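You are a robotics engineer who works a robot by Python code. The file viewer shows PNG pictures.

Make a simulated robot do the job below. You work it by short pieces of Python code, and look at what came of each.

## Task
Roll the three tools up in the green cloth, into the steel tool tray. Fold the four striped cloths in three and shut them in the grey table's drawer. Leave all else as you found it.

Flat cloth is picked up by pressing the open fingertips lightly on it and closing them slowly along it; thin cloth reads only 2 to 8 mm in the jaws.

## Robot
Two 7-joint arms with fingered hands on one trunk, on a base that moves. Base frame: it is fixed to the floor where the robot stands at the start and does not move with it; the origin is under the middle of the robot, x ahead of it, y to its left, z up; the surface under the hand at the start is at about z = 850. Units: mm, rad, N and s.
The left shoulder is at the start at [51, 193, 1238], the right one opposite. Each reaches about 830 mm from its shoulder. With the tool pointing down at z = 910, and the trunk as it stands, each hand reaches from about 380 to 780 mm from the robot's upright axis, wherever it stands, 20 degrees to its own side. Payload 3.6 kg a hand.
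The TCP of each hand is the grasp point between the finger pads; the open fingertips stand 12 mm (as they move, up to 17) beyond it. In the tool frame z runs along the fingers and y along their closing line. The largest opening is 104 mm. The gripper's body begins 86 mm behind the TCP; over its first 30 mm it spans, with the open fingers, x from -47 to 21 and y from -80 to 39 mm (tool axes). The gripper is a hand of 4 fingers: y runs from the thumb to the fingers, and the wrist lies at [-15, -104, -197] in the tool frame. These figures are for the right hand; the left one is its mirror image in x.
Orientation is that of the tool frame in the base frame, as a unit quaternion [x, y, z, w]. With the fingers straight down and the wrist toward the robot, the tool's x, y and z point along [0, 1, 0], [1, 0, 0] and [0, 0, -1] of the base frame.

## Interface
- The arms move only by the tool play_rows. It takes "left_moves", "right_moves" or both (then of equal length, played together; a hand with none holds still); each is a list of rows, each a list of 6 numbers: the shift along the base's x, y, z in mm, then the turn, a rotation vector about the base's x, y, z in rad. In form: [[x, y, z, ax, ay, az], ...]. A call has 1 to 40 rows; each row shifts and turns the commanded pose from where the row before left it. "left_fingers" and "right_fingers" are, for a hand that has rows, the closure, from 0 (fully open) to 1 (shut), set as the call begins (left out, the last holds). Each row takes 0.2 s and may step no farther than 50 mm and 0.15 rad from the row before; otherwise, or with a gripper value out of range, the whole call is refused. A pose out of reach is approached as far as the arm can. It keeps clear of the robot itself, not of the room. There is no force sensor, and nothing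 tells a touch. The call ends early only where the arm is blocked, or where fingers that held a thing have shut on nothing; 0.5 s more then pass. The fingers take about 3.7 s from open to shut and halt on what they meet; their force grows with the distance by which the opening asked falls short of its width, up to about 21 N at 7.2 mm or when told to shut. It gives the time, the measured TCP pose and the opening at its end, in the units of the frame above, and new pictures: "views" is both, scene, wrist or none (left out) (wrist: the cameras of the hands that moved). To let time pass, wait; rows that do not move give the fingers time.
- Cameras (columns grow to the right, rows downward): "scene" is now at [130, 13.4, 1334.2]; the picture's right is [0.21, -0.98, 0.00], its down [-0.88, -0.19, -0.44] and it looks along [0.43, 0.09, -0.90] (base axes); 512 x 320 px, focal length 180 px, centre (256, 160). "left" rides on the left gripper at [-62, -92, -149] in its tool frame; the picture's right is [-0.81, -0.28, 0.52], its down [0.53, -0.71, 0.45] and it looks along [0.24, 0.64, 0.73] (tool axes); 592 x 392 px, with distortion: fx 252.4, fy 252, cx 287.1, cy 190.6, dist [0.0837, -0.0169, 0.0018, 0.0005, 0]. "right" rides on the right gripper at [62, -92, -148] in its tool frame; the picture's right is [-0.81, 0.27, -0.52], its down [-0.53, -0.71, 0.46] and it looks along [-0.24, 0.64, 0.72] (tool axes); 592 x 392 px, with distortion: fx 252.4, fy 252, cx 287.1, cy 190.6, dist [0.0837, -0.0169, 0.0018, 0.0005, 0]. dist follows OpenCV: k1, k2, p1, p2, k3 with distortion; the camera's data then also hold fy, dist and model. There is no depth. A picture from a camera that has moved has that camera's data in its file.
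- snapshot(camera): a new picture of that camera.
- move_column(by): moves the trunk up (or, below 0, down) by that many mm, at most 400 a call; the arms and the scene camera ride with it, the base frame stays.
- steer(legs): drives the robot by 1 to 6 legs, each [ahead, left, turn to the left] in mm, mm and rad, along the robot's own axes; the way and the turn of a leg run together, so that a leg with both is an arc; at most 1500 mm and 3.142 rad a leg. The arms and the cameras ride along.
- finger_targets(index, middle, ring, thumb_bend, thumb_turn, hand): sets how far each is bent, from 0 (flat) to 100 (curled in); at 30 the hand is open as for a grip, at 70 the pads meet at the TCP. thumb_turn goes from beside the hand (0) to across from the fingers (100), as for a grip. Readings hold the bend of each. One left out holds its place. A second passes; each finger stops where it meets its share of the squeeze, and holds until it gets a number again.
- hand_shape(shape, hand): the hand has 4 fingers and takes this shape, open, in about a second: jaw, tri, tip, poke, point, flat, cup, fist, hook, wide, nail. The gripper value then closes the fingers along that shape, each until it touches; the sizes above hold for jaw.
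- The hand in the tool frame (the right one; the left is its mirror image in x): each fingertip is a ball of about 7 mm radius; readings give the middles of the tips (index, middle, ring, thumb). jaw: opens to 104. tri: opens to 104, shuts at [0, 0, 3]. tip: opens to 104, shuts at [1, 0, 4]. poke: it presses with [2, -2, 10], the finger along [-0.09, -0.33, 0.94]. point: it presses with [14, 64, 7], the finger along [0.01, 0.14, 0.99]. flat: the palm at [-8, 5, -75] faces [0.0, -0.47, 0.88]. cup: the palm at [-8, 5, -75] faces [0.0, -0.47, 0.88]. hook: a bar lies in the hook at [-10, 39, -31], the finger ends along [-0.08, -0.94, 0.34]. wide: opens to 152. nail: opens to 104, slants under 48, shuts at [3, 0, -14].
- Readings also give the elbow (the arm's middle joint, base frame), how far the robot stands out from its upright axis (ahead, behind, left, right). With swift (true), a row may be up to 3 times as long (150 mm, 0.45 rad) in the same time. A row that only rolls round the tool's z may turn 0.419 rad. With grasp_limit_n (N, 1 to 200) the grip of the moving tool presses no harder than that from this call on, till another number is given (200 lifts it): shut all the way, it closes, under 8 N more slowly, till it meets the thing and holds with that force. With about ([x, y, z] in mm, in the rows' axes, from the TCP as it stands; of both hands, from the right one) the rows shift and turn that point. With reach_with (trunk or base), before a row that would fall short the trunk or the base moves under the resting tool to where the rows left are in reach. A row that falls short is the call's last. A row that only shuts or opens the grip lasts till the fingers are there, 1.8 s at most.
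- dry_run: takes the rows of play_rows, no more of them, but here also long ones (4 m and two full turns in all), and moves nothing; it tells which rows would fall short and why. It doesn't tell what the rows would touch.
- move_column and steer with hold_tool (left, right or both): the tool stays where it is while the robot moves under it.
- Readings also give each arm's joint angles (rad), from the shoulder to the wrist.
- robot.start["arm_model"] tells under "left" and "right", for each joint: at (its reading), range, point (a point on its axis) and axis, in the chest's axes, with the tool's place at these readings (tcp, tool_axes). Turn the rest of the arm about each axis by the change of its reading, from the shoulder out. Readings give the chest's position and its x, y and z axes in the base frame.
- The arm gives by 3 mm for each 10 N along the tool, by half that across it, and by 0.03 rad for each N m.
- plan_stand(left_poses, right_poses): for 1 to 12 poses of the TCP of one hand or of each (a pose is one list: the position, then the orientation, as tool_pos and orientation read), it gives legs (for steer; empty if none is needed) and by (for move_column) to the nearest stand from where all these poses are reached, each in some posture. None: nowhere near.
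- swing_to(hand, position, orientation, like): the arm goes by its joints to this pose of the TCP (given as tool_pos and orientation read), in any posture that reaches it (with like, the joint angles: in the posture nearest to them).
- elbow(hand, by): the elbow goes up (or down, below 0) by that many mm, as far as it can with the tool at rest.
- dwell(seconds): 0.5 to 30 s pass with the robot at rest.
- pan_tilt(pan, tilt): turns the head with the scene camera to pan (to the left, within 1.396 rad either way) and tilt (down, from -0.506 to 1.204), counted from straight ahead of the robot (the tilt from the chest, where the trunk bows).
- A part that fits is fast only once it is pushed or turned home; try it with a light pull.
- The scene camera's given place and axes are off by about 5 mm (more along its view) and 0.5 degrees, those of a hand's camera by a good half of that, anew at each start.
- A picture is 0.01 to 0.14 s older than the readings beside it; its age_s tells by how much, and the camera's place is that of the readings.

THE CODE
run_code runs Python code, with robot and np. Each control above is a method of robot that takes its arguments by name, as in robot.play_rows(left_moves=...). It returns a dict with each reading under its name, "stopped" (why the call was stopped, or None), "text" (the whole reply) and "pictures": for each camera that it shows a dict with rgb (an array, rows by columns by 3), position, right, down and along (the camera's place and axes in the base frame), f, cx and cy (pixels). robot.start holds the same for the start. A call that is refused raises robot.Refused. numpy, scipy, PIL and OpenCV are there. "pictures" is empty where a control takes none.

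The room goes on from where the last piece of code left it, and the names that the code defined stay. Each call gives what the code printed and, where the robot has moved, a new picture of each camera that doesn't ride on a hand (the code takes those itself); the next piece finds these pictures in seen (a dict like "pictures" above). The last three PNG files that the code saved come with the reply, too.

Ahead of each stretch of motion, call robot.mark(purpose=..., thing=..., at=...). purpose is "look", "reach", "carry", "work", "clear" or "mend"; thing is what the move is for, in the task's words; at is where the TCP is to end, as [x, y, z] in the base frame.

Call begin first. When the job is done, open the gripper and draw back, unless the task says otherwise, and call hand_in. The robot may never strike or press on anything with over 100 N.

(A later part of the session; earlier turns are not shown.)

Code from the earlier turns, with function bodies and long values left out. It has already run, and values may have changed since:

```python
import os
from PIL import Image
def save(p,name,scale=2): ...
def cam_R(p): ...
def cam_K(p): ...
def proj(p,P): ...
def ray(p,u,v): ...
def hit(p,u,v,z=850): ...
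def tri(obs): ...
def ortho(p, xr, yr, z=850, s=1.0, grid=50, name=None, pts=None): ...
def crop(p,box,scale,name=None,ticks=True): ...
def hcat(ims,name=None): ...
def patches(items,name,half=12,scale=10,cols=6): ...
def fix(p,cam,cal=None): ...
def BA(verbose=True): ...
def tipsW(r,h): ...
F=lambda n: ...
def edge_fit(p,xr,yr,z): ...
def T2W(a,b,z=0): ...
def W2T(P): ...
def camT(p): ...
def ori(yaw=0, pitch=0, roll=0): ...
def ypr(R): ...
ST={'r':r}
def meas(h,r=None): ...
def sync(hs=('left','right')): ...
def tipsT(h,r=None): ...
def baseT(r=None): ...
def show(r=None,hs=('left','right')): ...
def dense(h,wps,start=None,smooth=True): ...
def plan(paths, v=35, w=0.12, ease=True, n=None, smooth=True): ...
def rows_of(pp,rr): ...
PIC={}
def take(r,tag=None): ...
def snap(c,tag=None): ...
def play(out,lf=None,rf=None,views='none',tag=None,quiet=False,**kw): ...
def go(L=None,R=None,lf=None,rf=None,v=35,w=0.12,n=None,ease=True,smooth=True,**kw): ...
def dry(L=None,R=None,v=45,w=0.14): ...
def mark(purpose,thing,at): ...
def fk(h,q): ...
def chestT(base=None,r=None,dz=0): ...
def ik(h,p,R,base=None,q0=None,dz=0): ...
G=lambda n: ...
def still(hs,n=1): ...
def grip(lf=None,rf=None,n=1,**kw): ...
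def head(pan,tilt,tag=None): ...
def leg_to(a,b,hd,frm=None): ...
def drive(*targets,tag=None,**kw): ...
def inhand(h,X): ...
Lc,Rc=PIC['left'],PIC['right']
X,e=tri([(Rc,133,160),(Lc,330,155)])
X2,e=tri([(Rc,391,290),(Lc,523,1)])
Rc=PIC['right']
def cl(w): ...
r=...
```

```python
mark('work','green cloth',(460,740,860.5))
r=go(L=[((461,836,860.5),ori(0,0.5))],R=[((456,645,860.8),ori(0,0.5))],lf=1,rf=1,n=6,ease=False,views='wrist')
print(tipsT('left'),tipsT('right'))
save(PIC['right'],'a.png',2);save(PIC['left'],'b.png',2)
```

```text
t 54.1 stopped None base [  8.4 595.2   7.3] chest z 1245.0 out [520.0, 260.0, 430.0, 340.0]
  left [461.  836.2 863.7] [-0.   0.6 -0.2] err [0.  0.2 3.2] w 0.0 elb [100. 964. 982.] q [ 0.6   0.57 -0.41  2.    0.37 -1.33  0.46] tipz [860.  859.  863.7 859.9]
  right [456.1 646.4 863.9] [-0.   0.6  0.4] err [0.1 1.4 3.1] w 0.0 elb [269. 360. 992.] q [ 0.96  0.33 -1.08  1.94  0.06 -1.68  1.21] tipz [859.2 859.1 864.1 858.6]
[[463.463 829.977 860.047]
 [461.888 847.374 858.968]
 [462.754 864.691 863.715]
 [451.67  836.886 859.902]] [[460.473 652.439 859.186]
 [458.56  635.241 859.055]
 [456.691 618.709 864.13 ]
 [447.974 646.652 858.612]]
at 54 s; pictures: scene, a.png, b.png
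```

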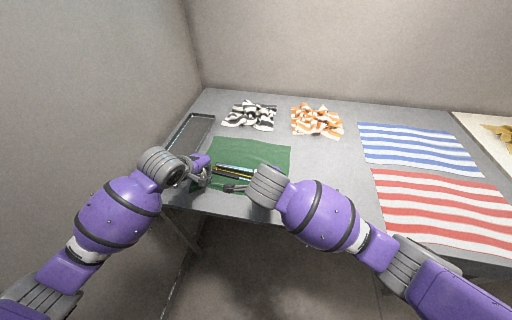

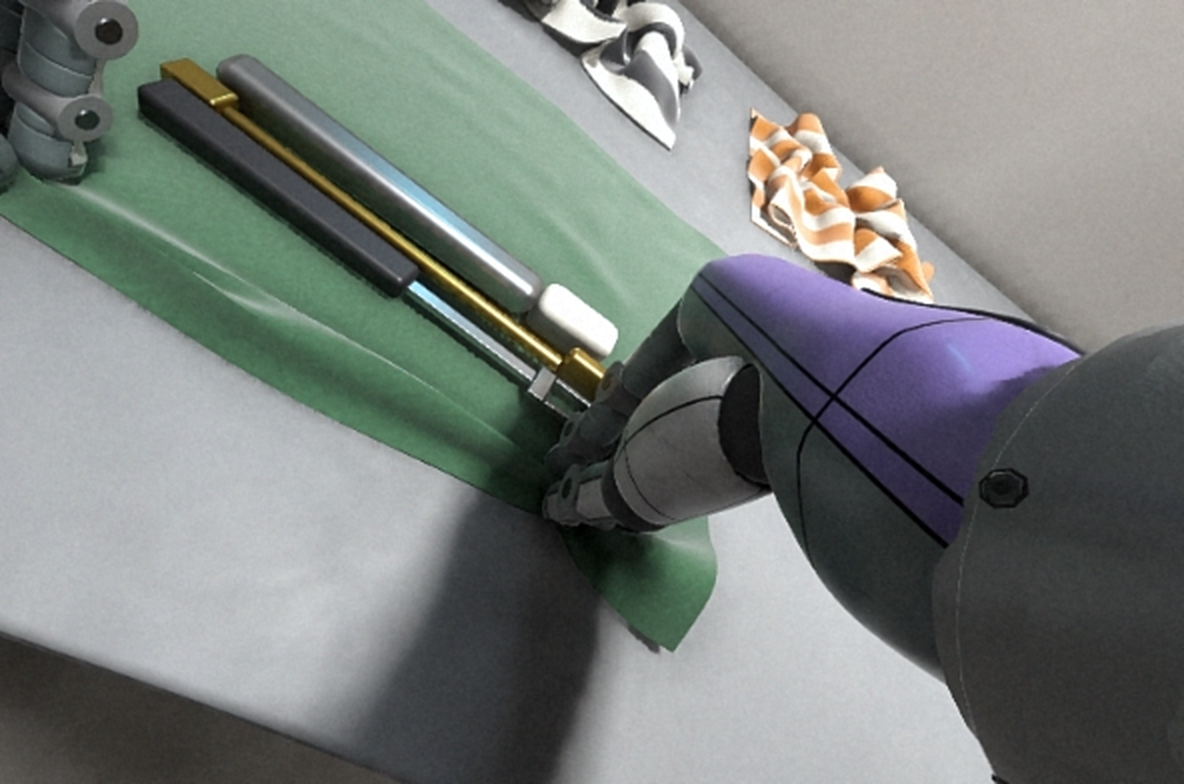

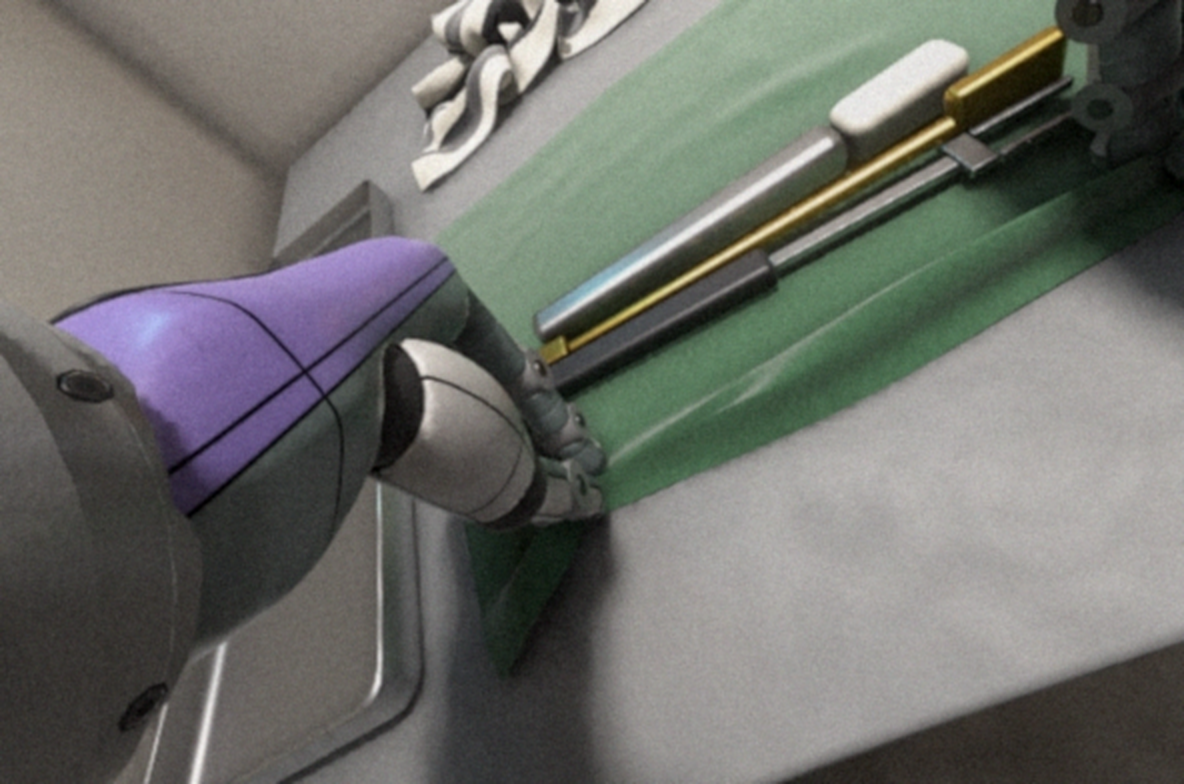

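```python
r=go(L=[((467,836,878),ori(0,0)),((490,836,893),ori(0,0))],R=[((461,645,878),ori(0,0)),((483,645,893),ori(0,0))],v=10,views='wrist')
print(r['left_fingertips'],r['right_fingertips'])
save(PIC['right'],'a.png',2);save(PIC['left'],'b.png',2)
```

```text
t 56.9 stopped None base [  8.4 595.2   7.3] chest z 1245.0 out [560.0, 260.0, 420.0, 330.0]
  left [490.2 836.4 892.6] [ 0.  -0.2 -0.2] err [ 0.2  0.4 -0.4] w 0.0 elb [136. 958. 991.] q [ 0.74  0.53 -0.42  1.94  0.42 -1.42  0.43] tipz [888.9 888.8 892.6 890.1]
  right [482.5 646.  892.8] [-0.  -0.2  0.1] err [-0.5  1.  -0.2] w 0.0 elb [ 287.  370. 1005.] q [ 1.03  0.3  -1.01  1.9   0.14 -1.72  1.14] tipz [887.8 887.9 893.2 889.1]
[[-7.1, 2.3, 3.7], [12.3, 2.6, 3.8], [27.6, 3.2, -0.1], [1.9, -5.4, 2.5]] [[8.1, 5.0, 5.0], [-9.2, 0.9, 4.9], [-27.7, 0.6, -0.4], [0.8, -5.4, 3.7]]
at 57 s; pictures: scene, a.png, b.png
```

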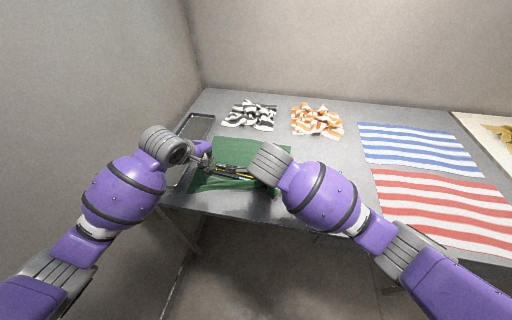

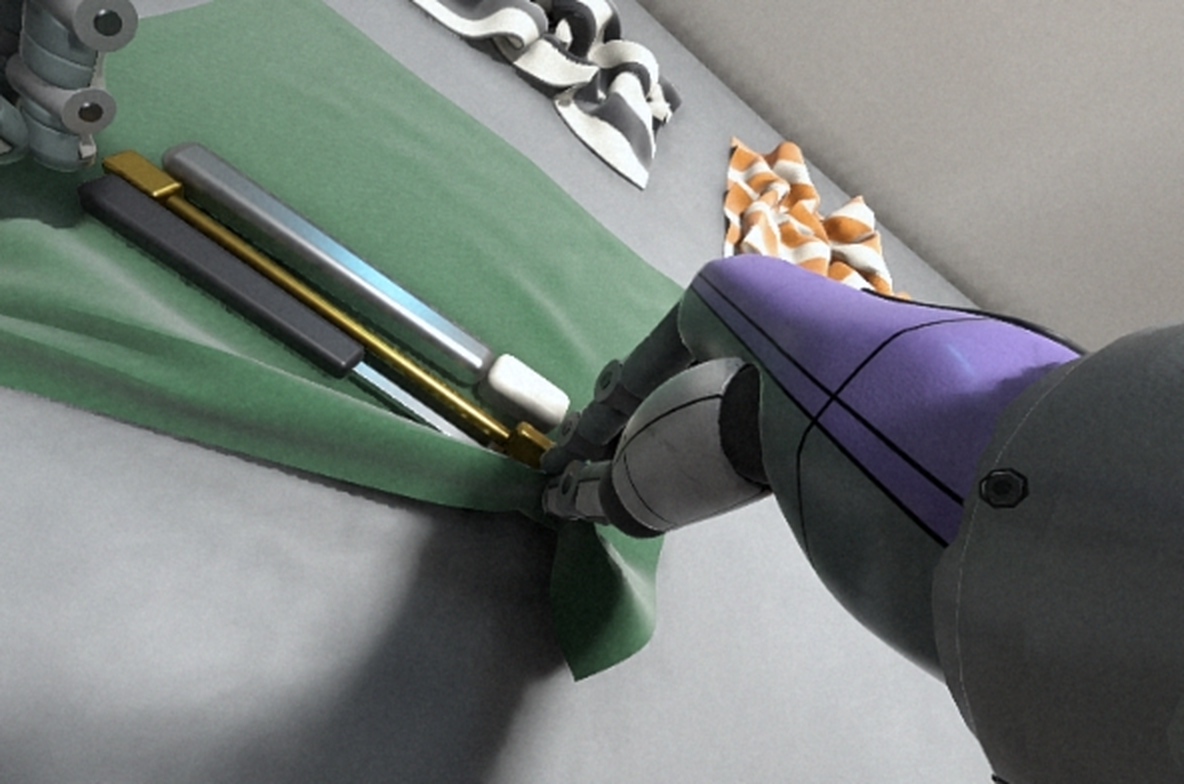

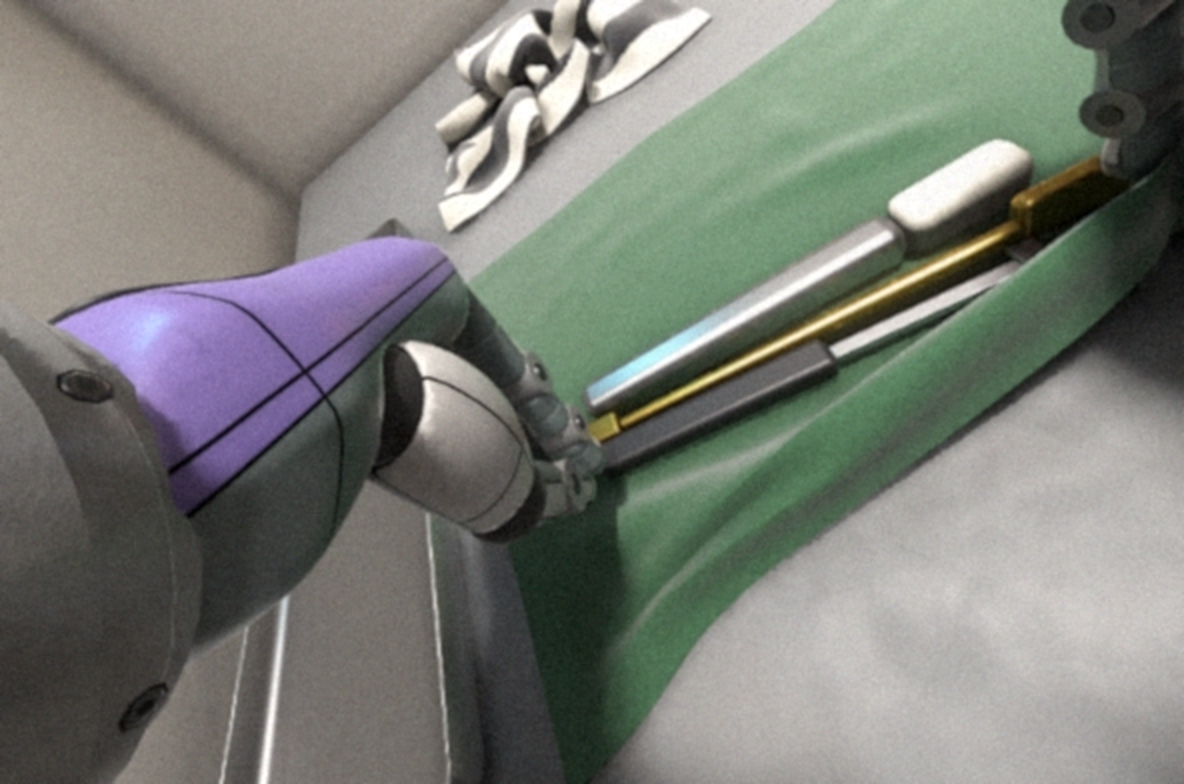

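```python
Sc=snap('scene')
ortho(PIC['left'],(380,580),(600,920),853,4,grid=20,name='a.png')
ortho(PIC['right'],(380,580),(560,880),853,4,grid=20,name='b.png')
crop(Sc,(170,130,310,220),9,'c.png')
```

```text
at 57 s; pictures: a.png, b.png, c.png
```

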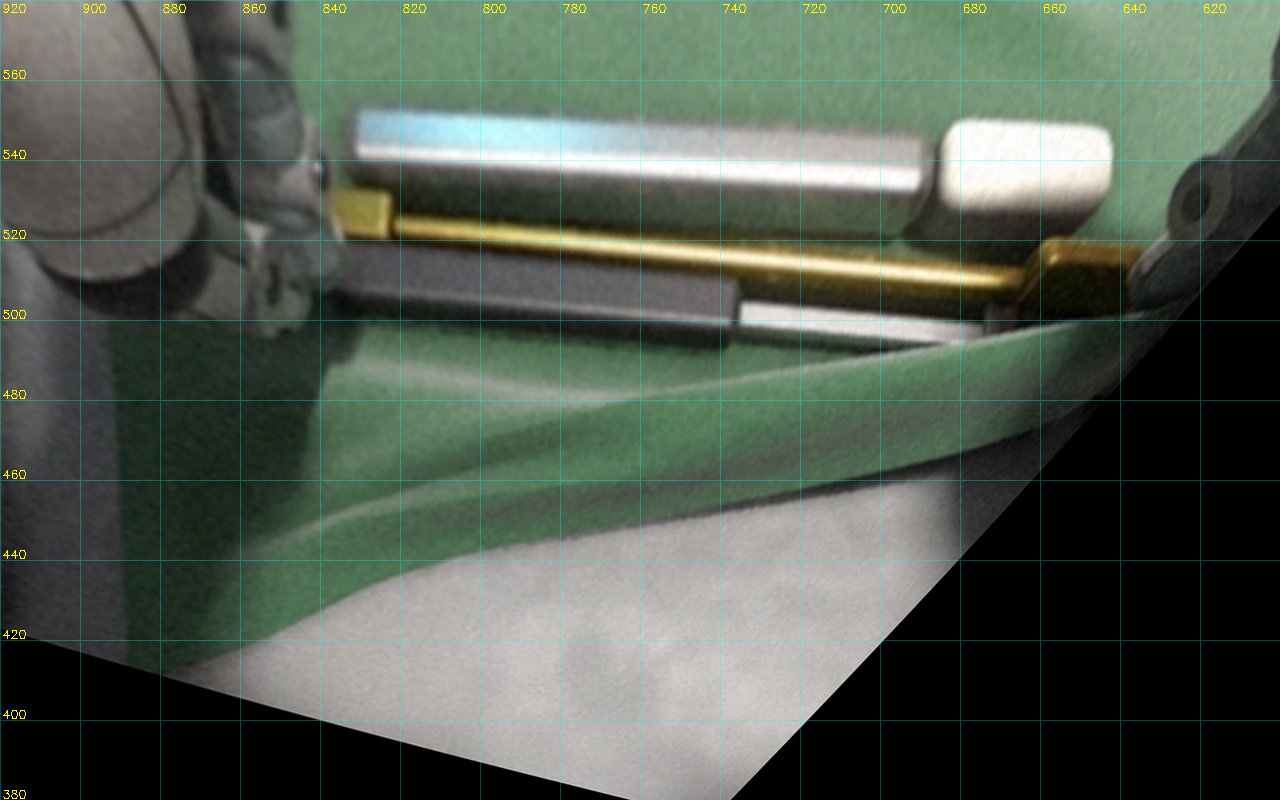

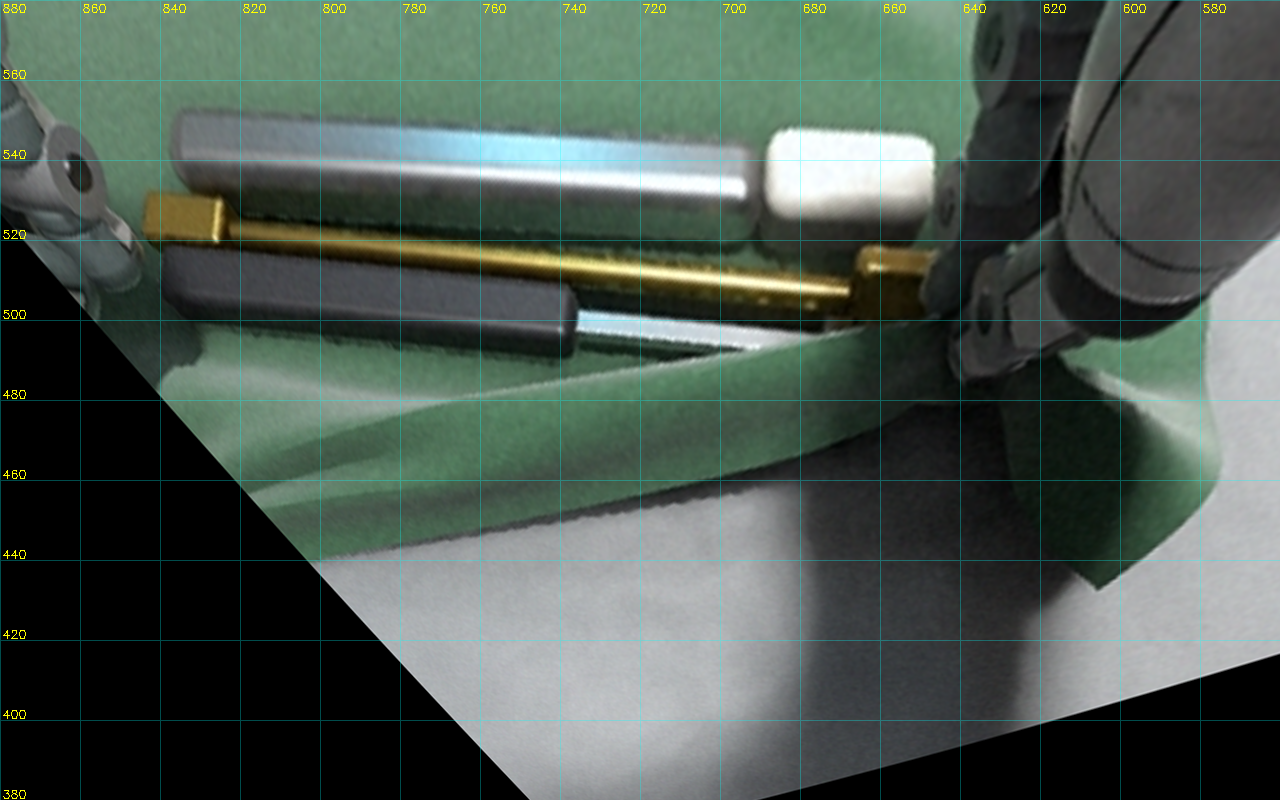

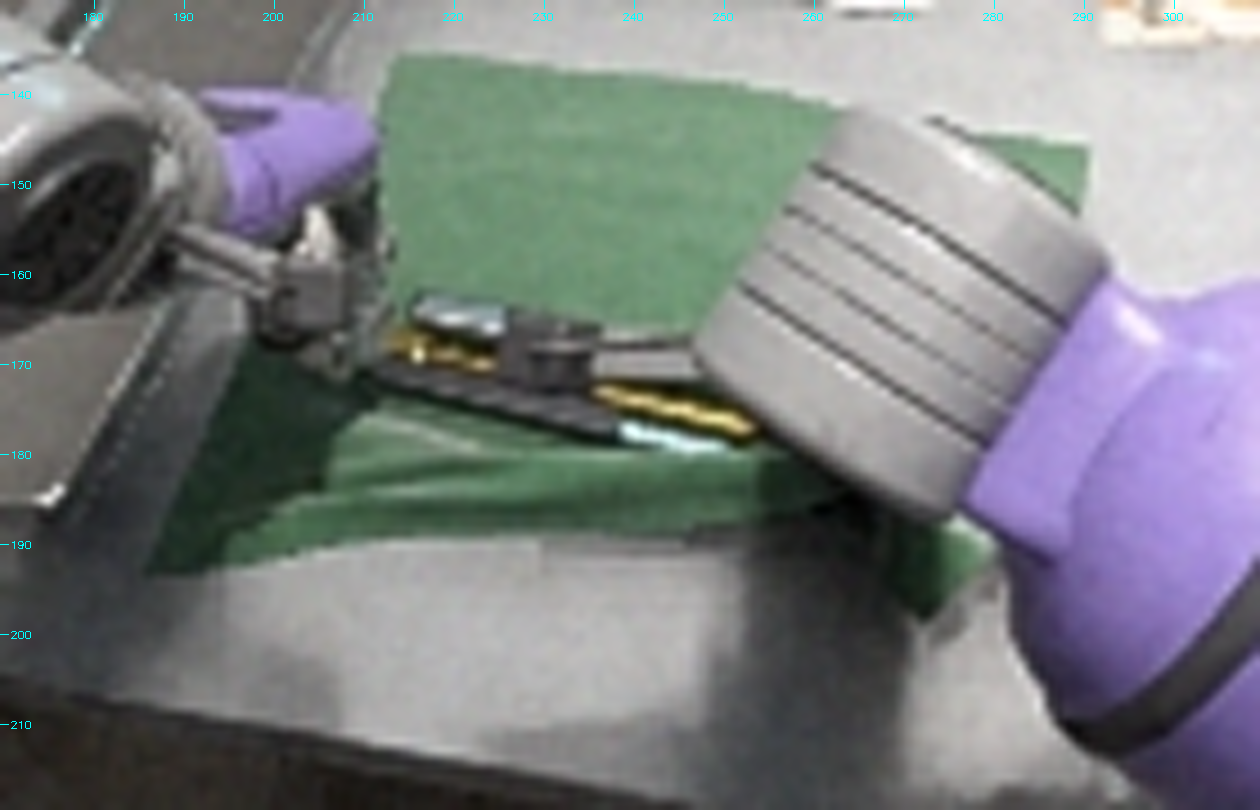

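```python
mark('mend','green cloth',(459,850,860.5))
r=go(L=[((465,848,885),ori(0,1)),((459,850,860.5),ori(0,1))],lf=cl(46),n=10,views='wrist')
print(tipsT('left'));save(PIC['left'],'a.png',2)
r=go(L=[((465,850,861),ori(0,0.5))],lf=1,n=9,ease=False,views='wrist')
print(r['left_fingertips']);save(PIC['left'],'b.png',2);save(snap('right'),'c.png',2)
```

```text
t 59.6 stopped None base [  8.4 595.2   7.3] chest z 1245.0 out [550.0, 260.0, 440.0, 330.0]
  left [459.1 850.7 862.5] [-0.   0.8 -0.1] err [0.1 0.7 2. ] w 47.5 elb [ 92. 971. 985.] q [ 0.58  0.6  -0.38  2.    0.39 -1.3   0.44] tipz [858.9 859.2 862.8 858.7]
[[488.918 844.828 858.938]
 [489.627 861.828 859.215]
 [488.789 877.836 862.773]
 [427.519 850.978 858.748]]
t 61.9 stopped None base [  8.4 595.2   7.3] chest z 1245.0 out [530.0, 260.0, 430.0, 330.0]
  left [465.3 850.6 862.9] [-0.   0.4 -0.2] err [0.3 0.6 1.9] w 0.0 elb [ 99. 969. 986.] q [ 0.61  0.59 -0.39  1.98  0.4  -1.31  0.43] tipz [857.9 859.7 863.1 859.8]
[[-6.1, 5.0, 5.1], [11.2, 0.9, 3.2], [27.4, 3.8, -0.3], [-0.3, -12.3, 3.0]]
at 63 s; pictures: scene, a.png, b.png, c.png
```

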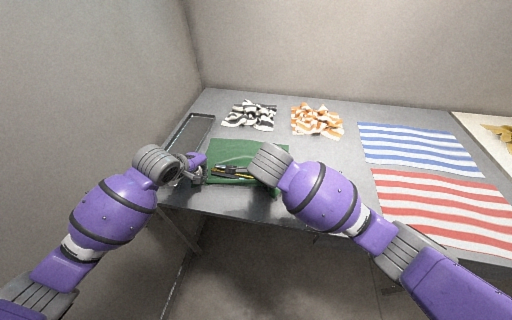

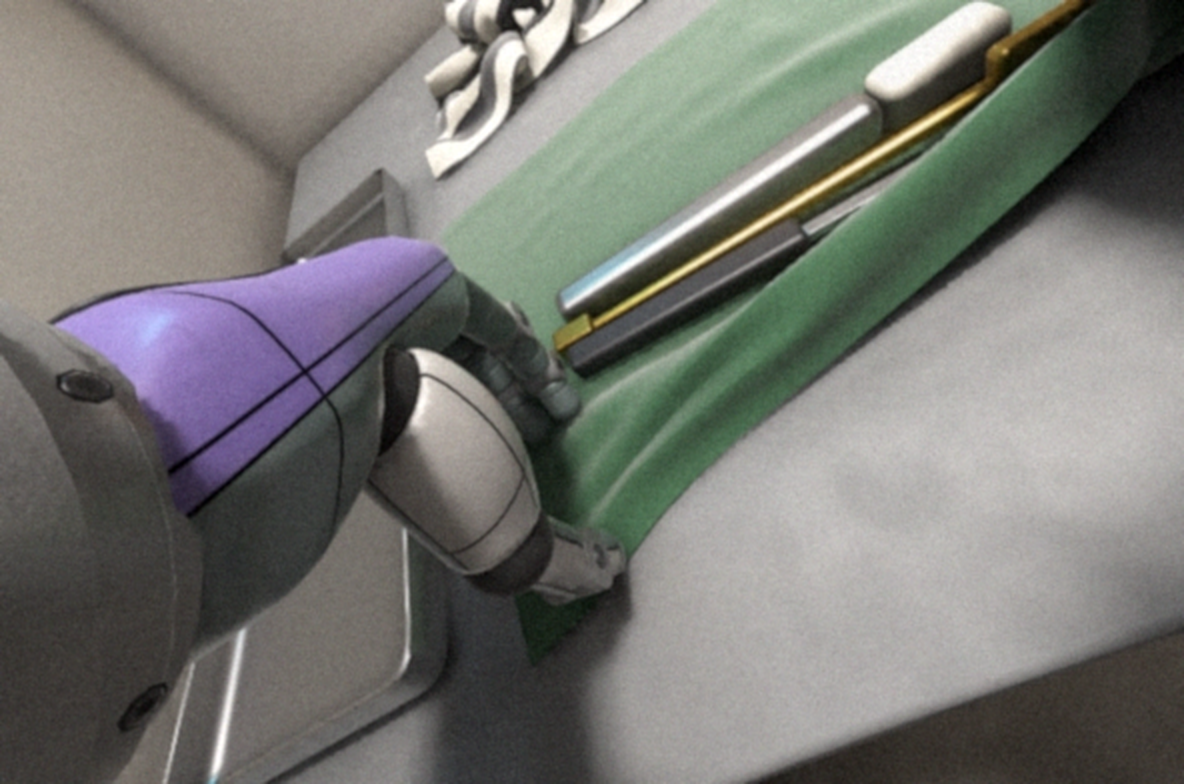

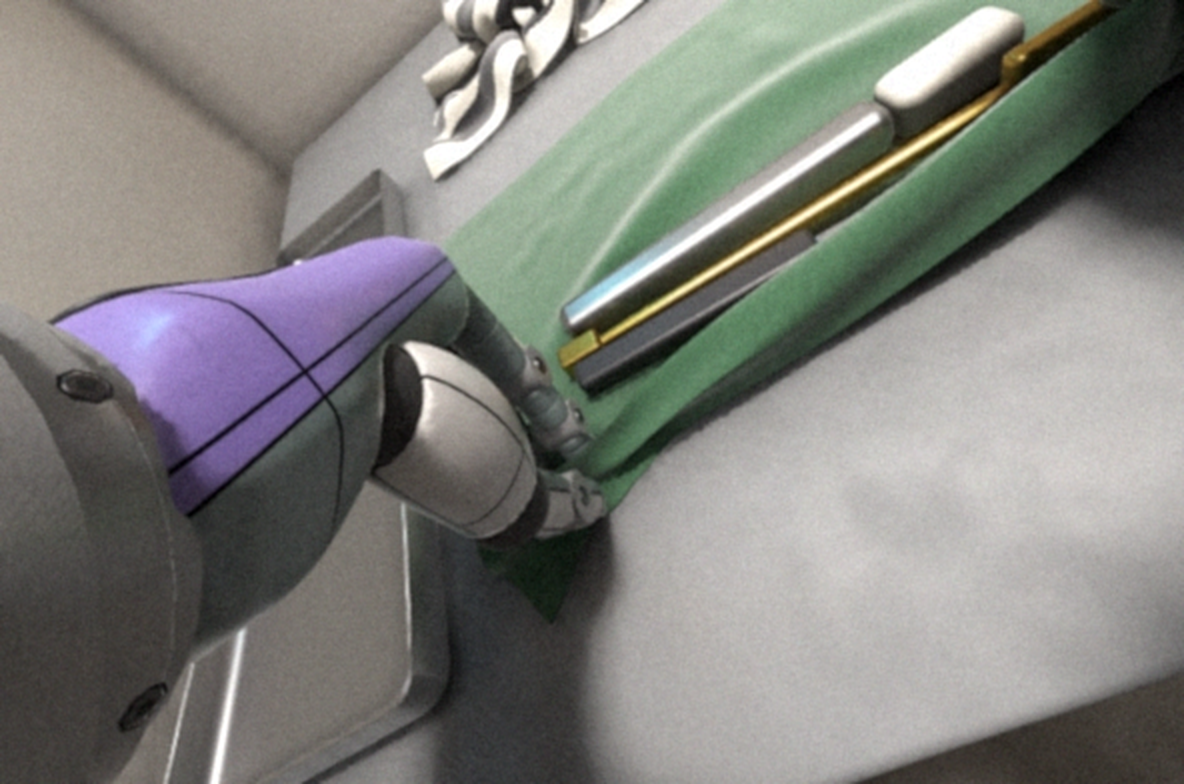

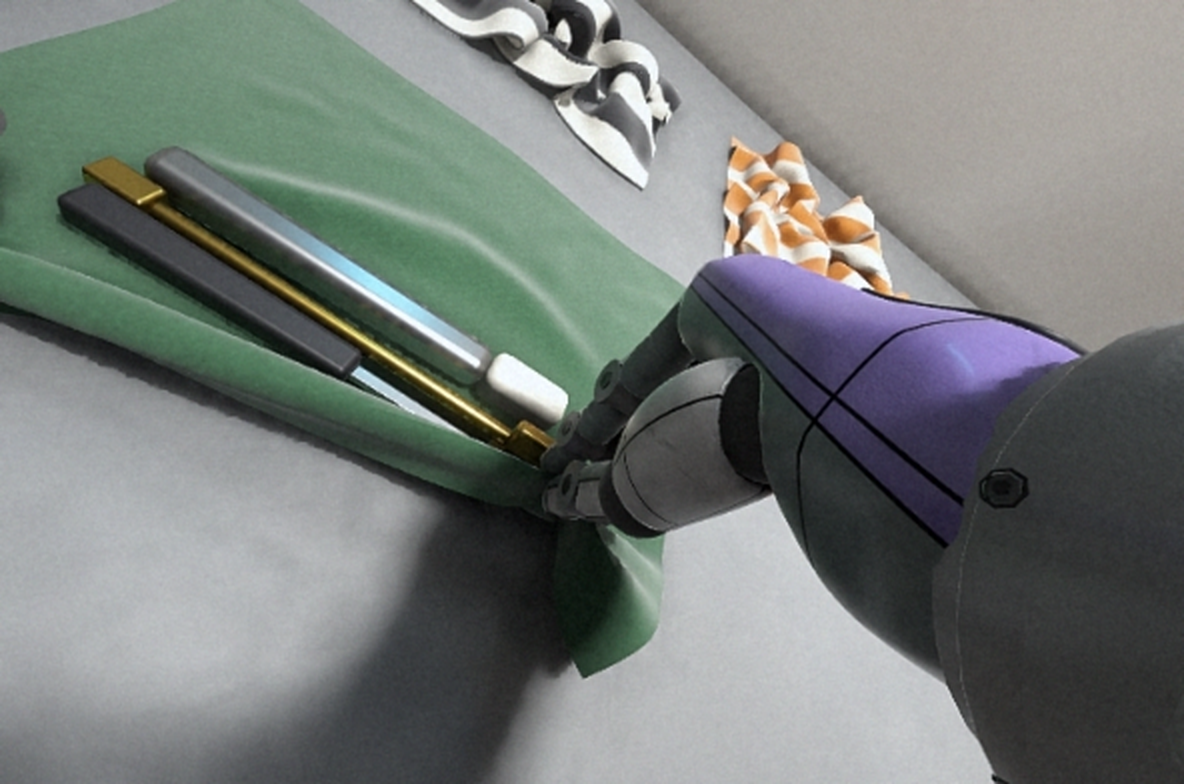

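```python
mark('work','green cloth',(545,745,898))
r=go(L=[((472,850,885),ori(0,0)),((500,850,906),ori(0,0)),((545,850,898),ori(0,0))],R=[((485,645,897),ori(0,0)),((502,645,908),ori(0,0)),((542,645,898),ori(0,0))],v=12,views='both')
print(r['left_fingertips'],r['right_fingertips'])
save(PIC['right'],'a.png',2);save(PIC['left'],'b.png',2);crop(PIC['scene'],(170,120,310,210),9,'c.png')
```

```text
t 65.5 stopped None base [  8.4 595.2   7.3] chest z 1244.8 out [610.0, 260.0, 400.0, 320.0]
  left [545.  850.3 898.1] [ 0.  -0.2 -0.2] err [0.  0.3 0.1] w 0.0 elb [ 179.  947. 1005.] q [ 0.89  0.48 -0.44  1.71  0.45 -1.36  0.34] tipz [893.7 894.2 898.4 895.2]
  right [541.9 646.2 898.2] [ 0.  -0.2  0.1] err [-0.1  1.2  0.2] w 0.0 elb [ 310.  382. 1025.] q [ 1.12  0.27 -0.96  1.7   0.21 -1.6   1.06] tipz [893.2 893.3 898.6 894.5]
[[-7.6, 0.7, 4.4], [12.0, 1.0, 3.9], [26.8, 0.2, -0.4], [1.8, -8.3, 2.9]] [[8.1, 5.0, 5.0], [-9.2, 0.9, 4.9], [-27.7, 0.6, -0.4], [0.8, -5.4, 3.7]]
at 66 s; pictures: scene, a.png, b.png, c.png
```

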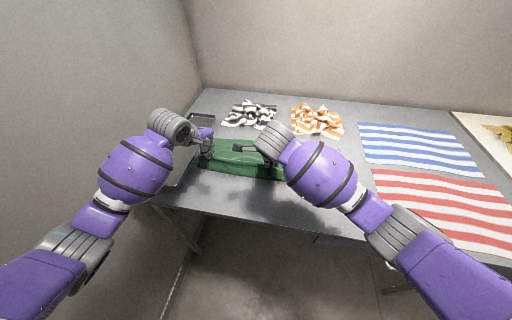

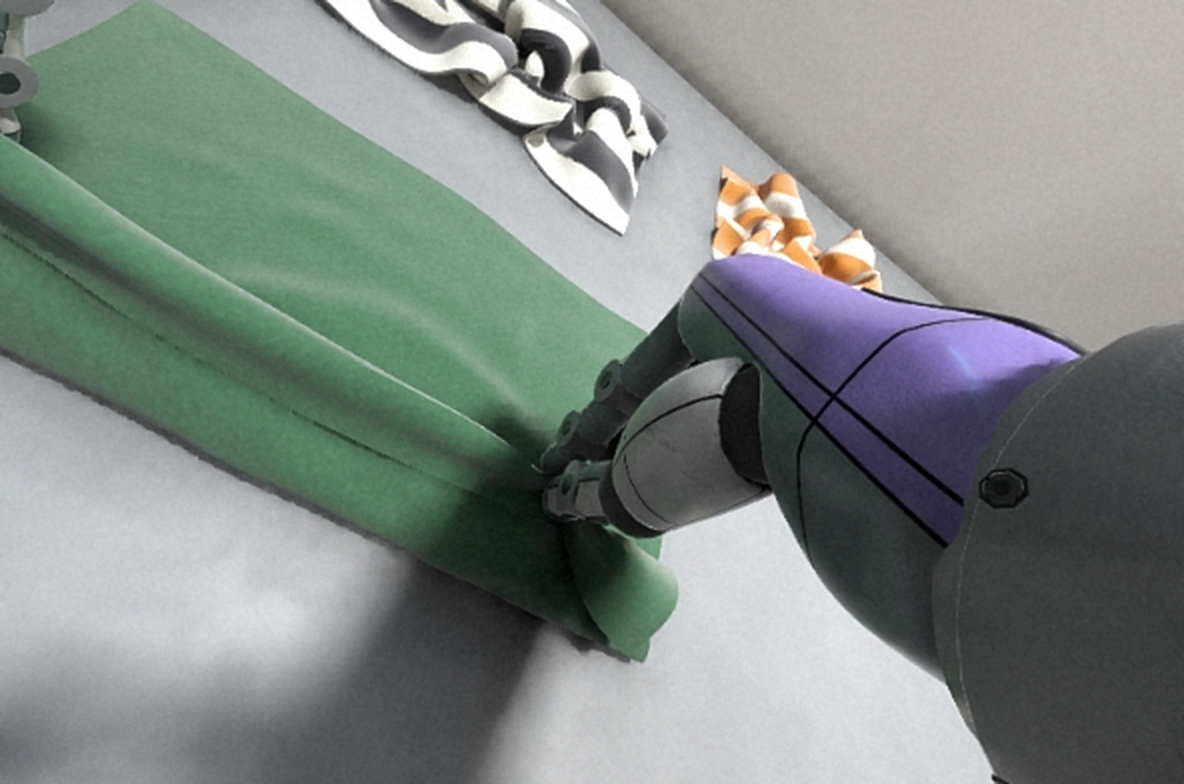

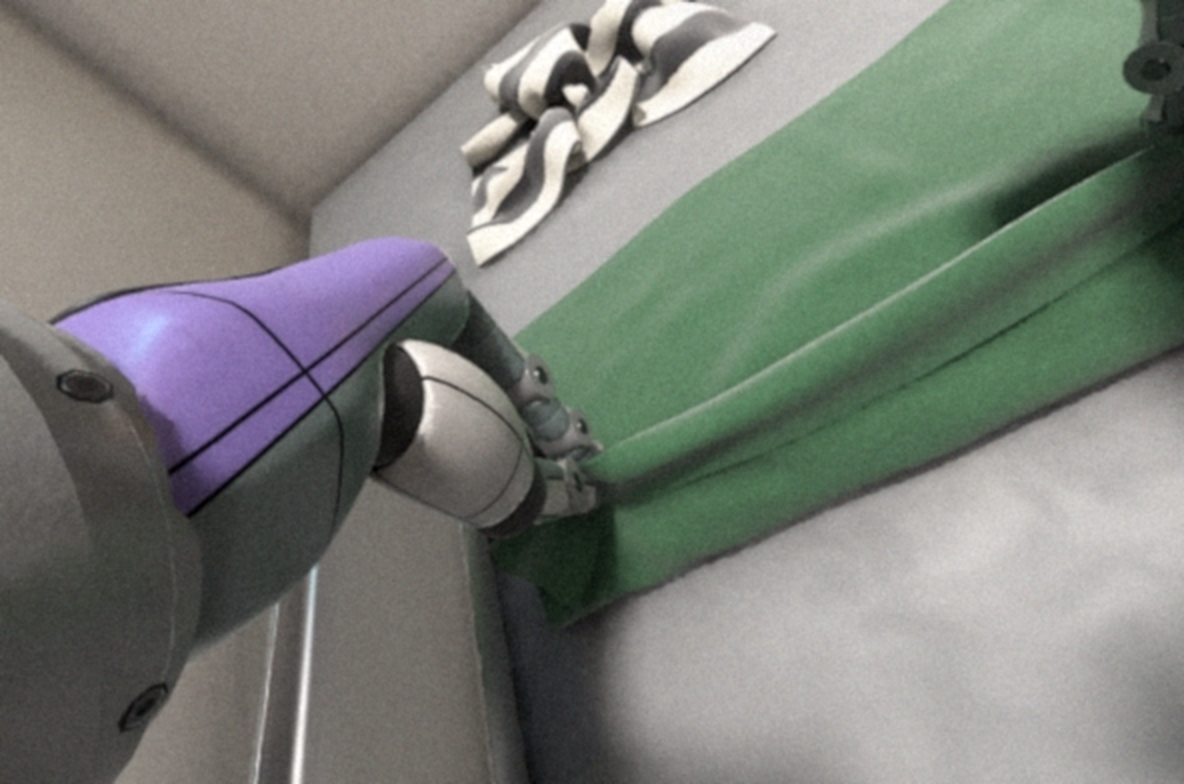

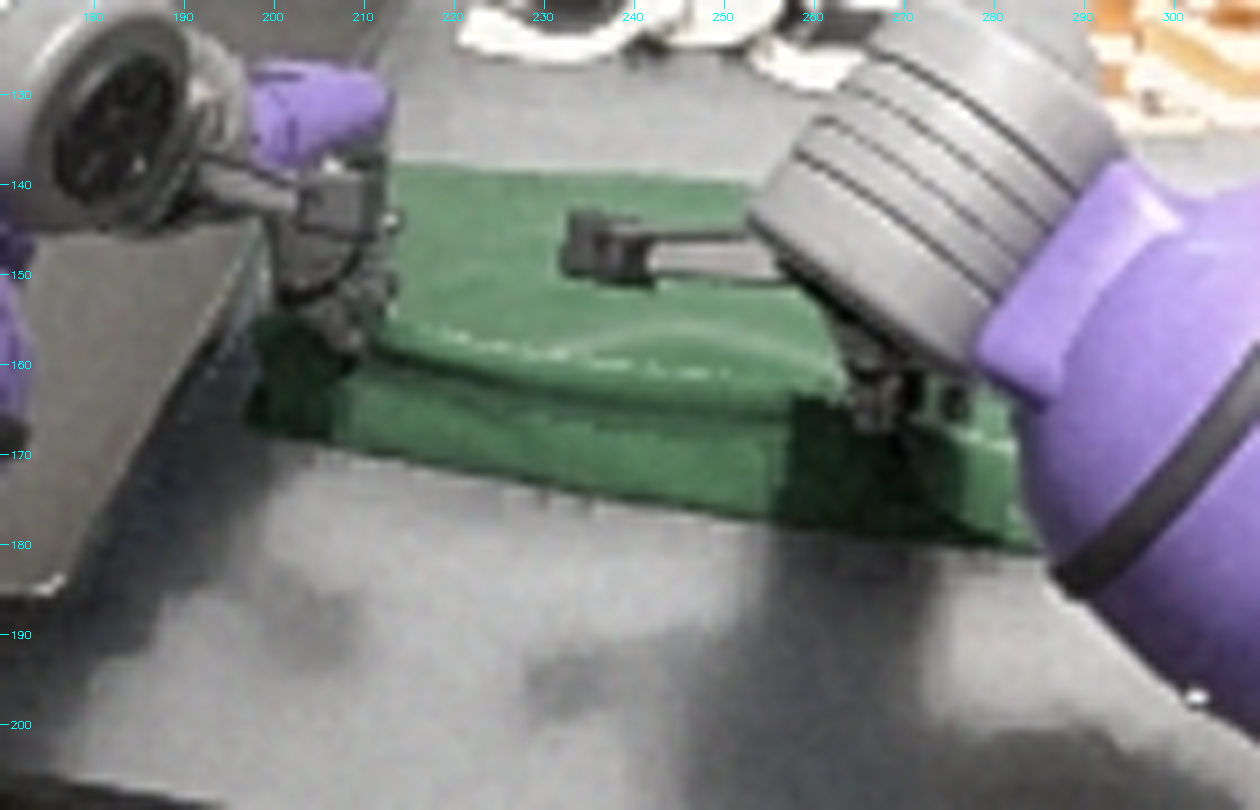

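```python
def orthoim(p,xr,yr,z,s,grid=20):
    ortho(p,xr,yr,z,s,grid,name='_t.png');a=np.array(Image.open('_t.png'));os.remove('_t.png');return a
hcat([orthoim(PIC['left'],(460,740),(560,920),853,2.1),orthoim(PIC['right'],(460,740),(560,920),853,2.1)],'a.png')
ortho(PIC['scene'],(460,740),(560,920),853,3,grid=20,name='b.png')
```

```text
at 66 s; pictures: a.png, b.png
```

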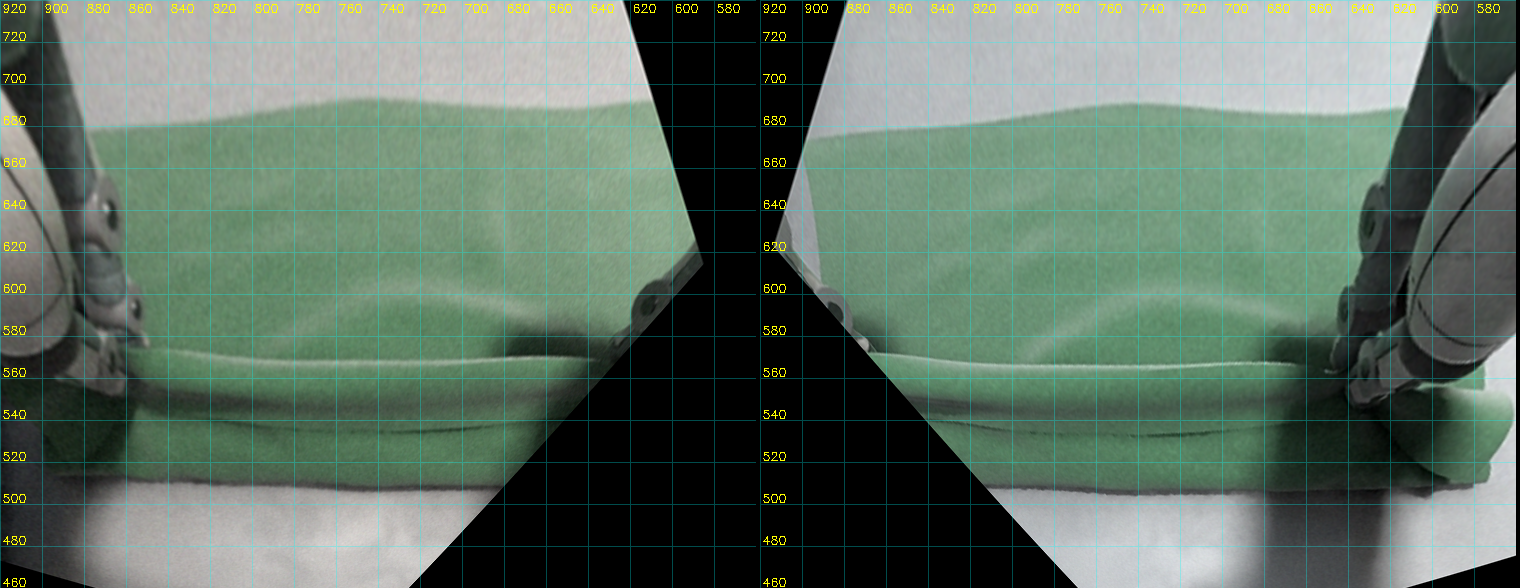

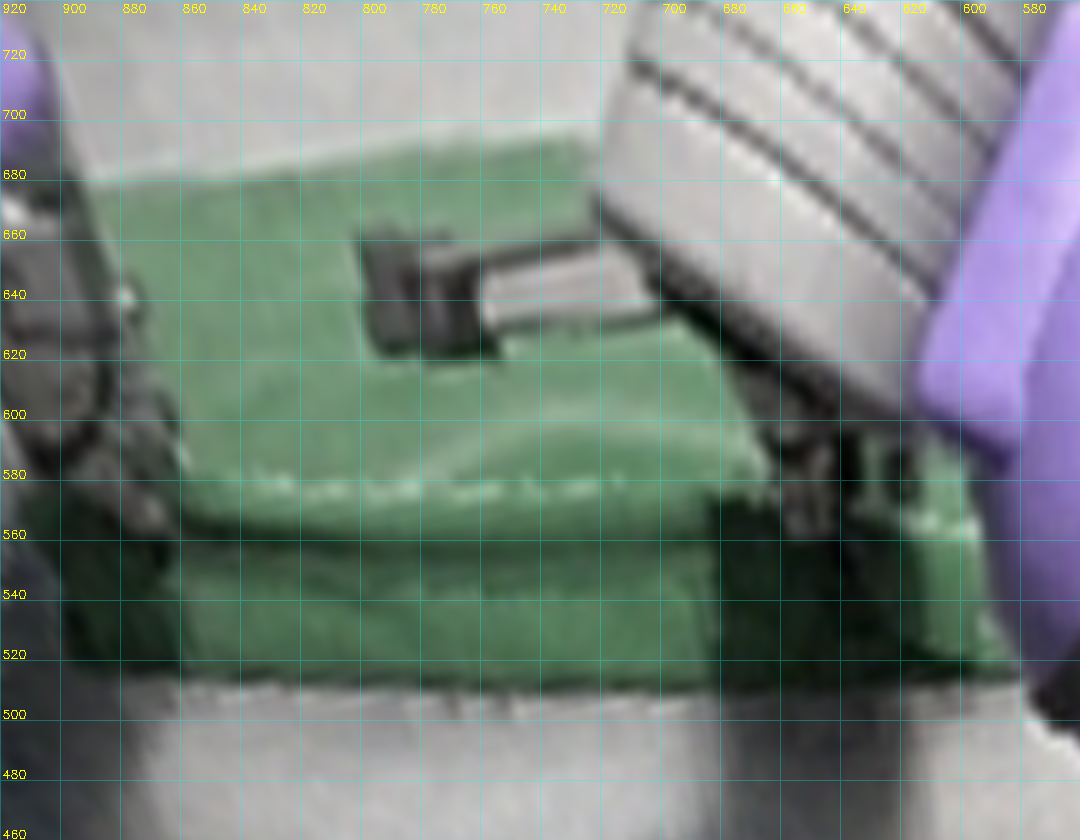

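```python
r=go(L=[((556,850,890),None),((563,850,878),None)],R=[((554,645,890),None),((562,645,878),None)],v=10,ease=False,quiet=True)
mark('clear','green cloth',(600,745,878))
r=go(L=[((575,850,876),None),((604,850,876),None)],R=[((574,645,876),None),((603,645,876),None)],lf=cl(30),rf=cl(30),n=7,ease=False,views='both')
save(PIC['right'],'a.png',2);save(PIC['left'],'b.png',2);crop(PIC['scene'],(170,120,310,210),9,'c.png')
```

```text
t 69.1 stopped None base [  8.4 595.2   7.3] chest z 1244.8 out [690.0, 260.0, 360.0, 310.0]
  left [604.4 850.5 876.5] [-0.  -0.2 -0.2] err [0.4 0.5 0.5] w 31.4 elb [ 221.  920. 1021.] q [ 1.03  0.37 -0.48  1.38  0.44 -1.22  0.25] tipz [873.1 873.4 877.  872.9]
  right [603.  646.  875.3] [-0.  -0.2  0.1] err [-0.   1.  -0.7] w 30.4 elb [ 323.  404. 1038.] q [ 1.19  0.2  -0.94  1.39  0.22 -1.4   0.98] tipz [871.  870.8 874.4 871.9]
at 69 s; pictures: scene, a.png, b.png, c.png
```

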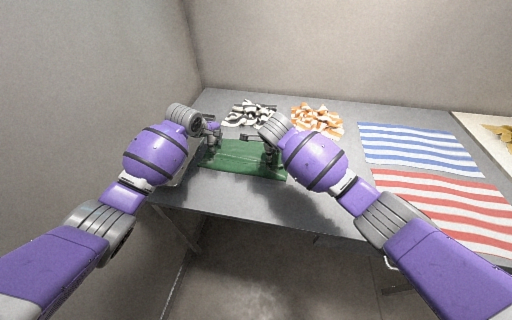

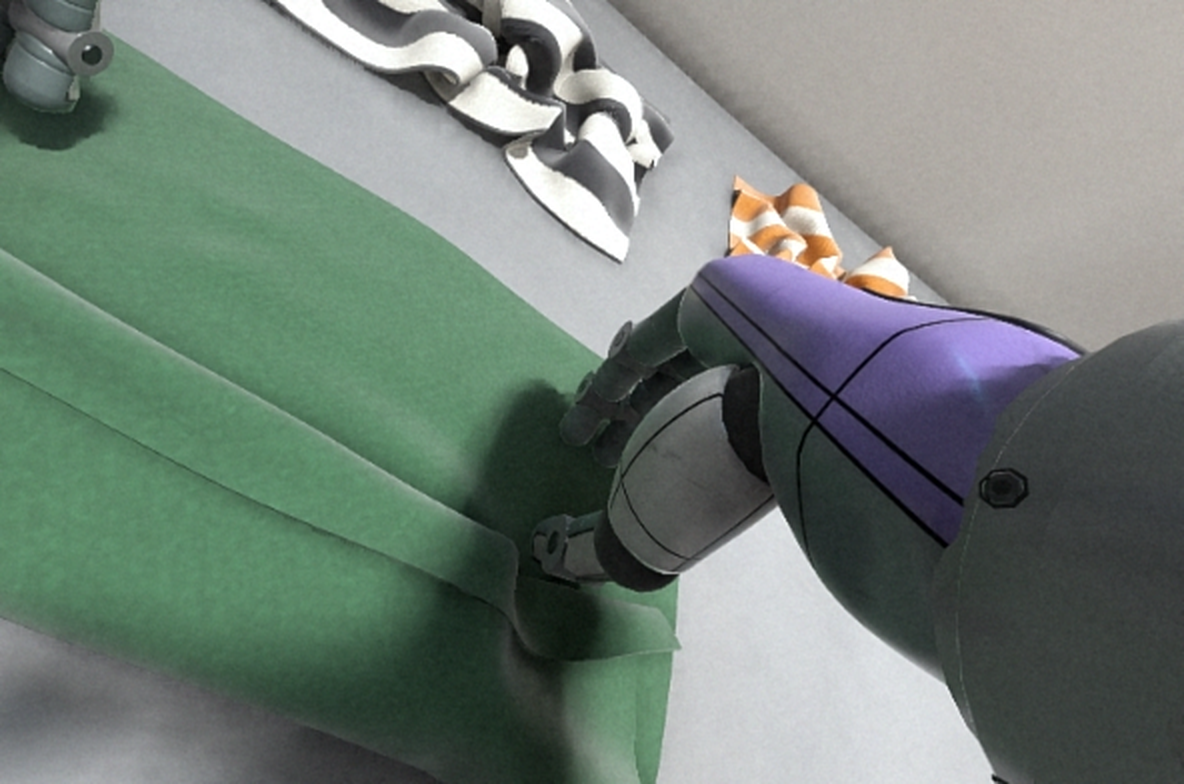

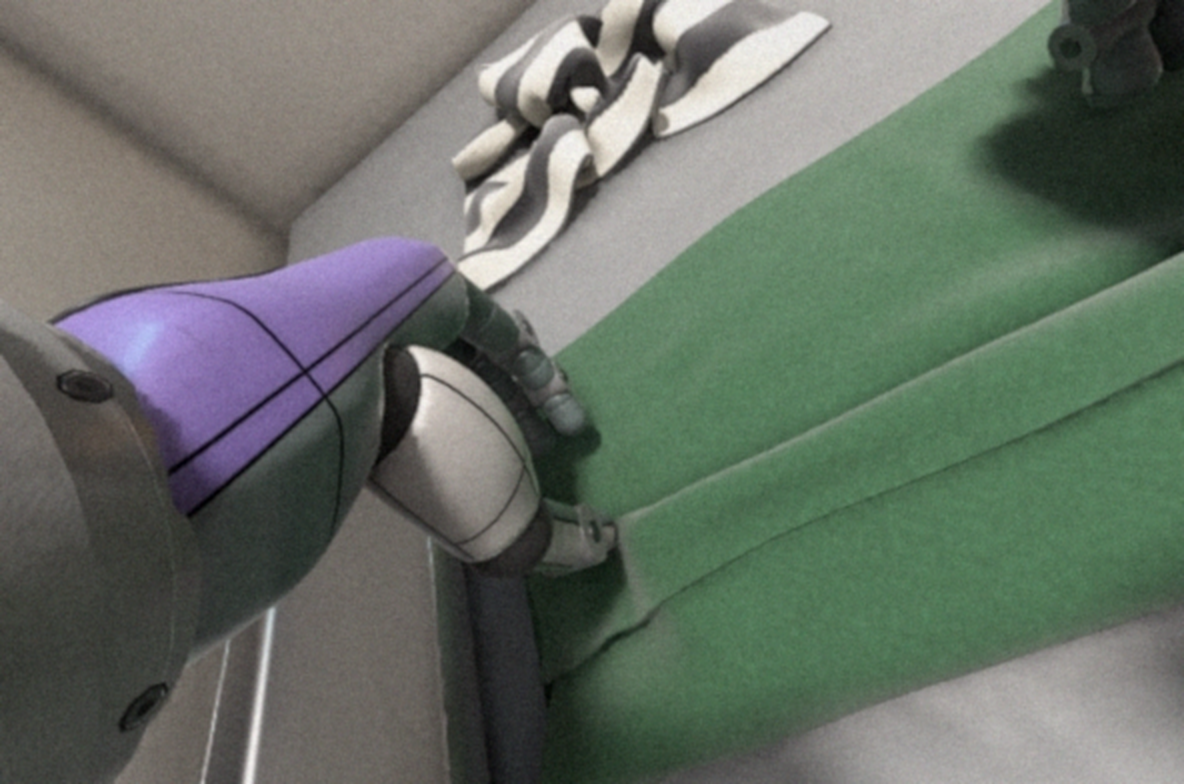

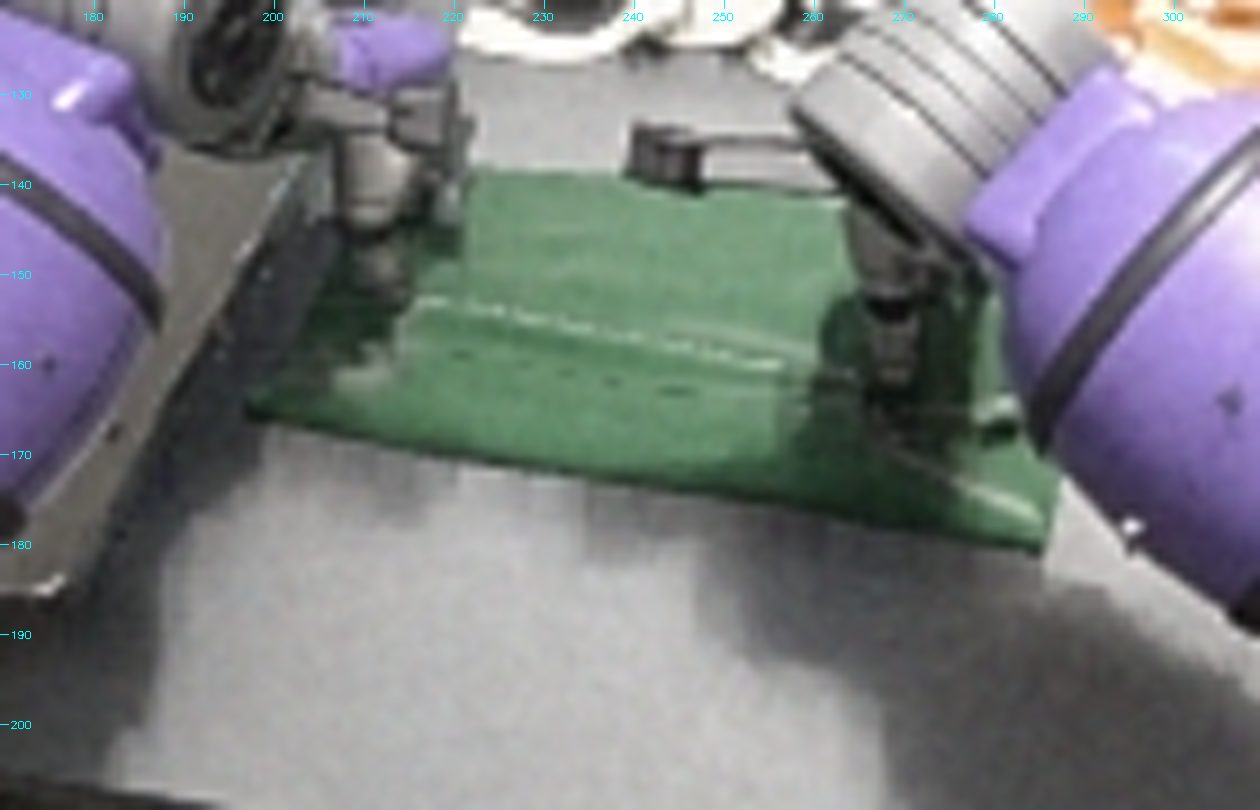

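```python
hcat([orthoim(PIC['left'],(460,740),(560,920),853,2.1),orthoim(PIC['right'],(460,740),(560,920),853,2.1)],'a.png')
ortho(PIC['scene'],(460,740),(560,920),853,3,grid=20,name='b.png')
def line3d(camA,uvA,camB,uvB):
    # two pixels on a straight edge in each of two cameras -> the 3D line
    n=[];d=[]
    for c,uv in((camA,uvA),(camB,uvB)):
        k=np.cross(ray(c,*uv[0]),ray(c,*uv[1]));k/=np.linalg.norm(k);n.append(k);d.append(k@c['position'])
    return n,d
def edge_on(cam,uv,cam2,uv2):
    n,d=line3d(cam2,uv2,cam2,uv2);o=cam['position'];r_=ray(cam,*uv);return o+r_*(d[0]-n[0]@o)/(n[0]@r_)
print('crest',edge_on(PIC['left'],(470,189),PIC['scene'],[(220,153.3),(255,160)]))
print('hem edge',edge_on(PIC['left'],(470,235),PIC['scene'],[(226,160),(245,163)]))
```

```text
crest [571.427 741.785 875.597]
hem edge [552.681 755.915 870.825]
at 69 s; pictures: a.png, b.png
```

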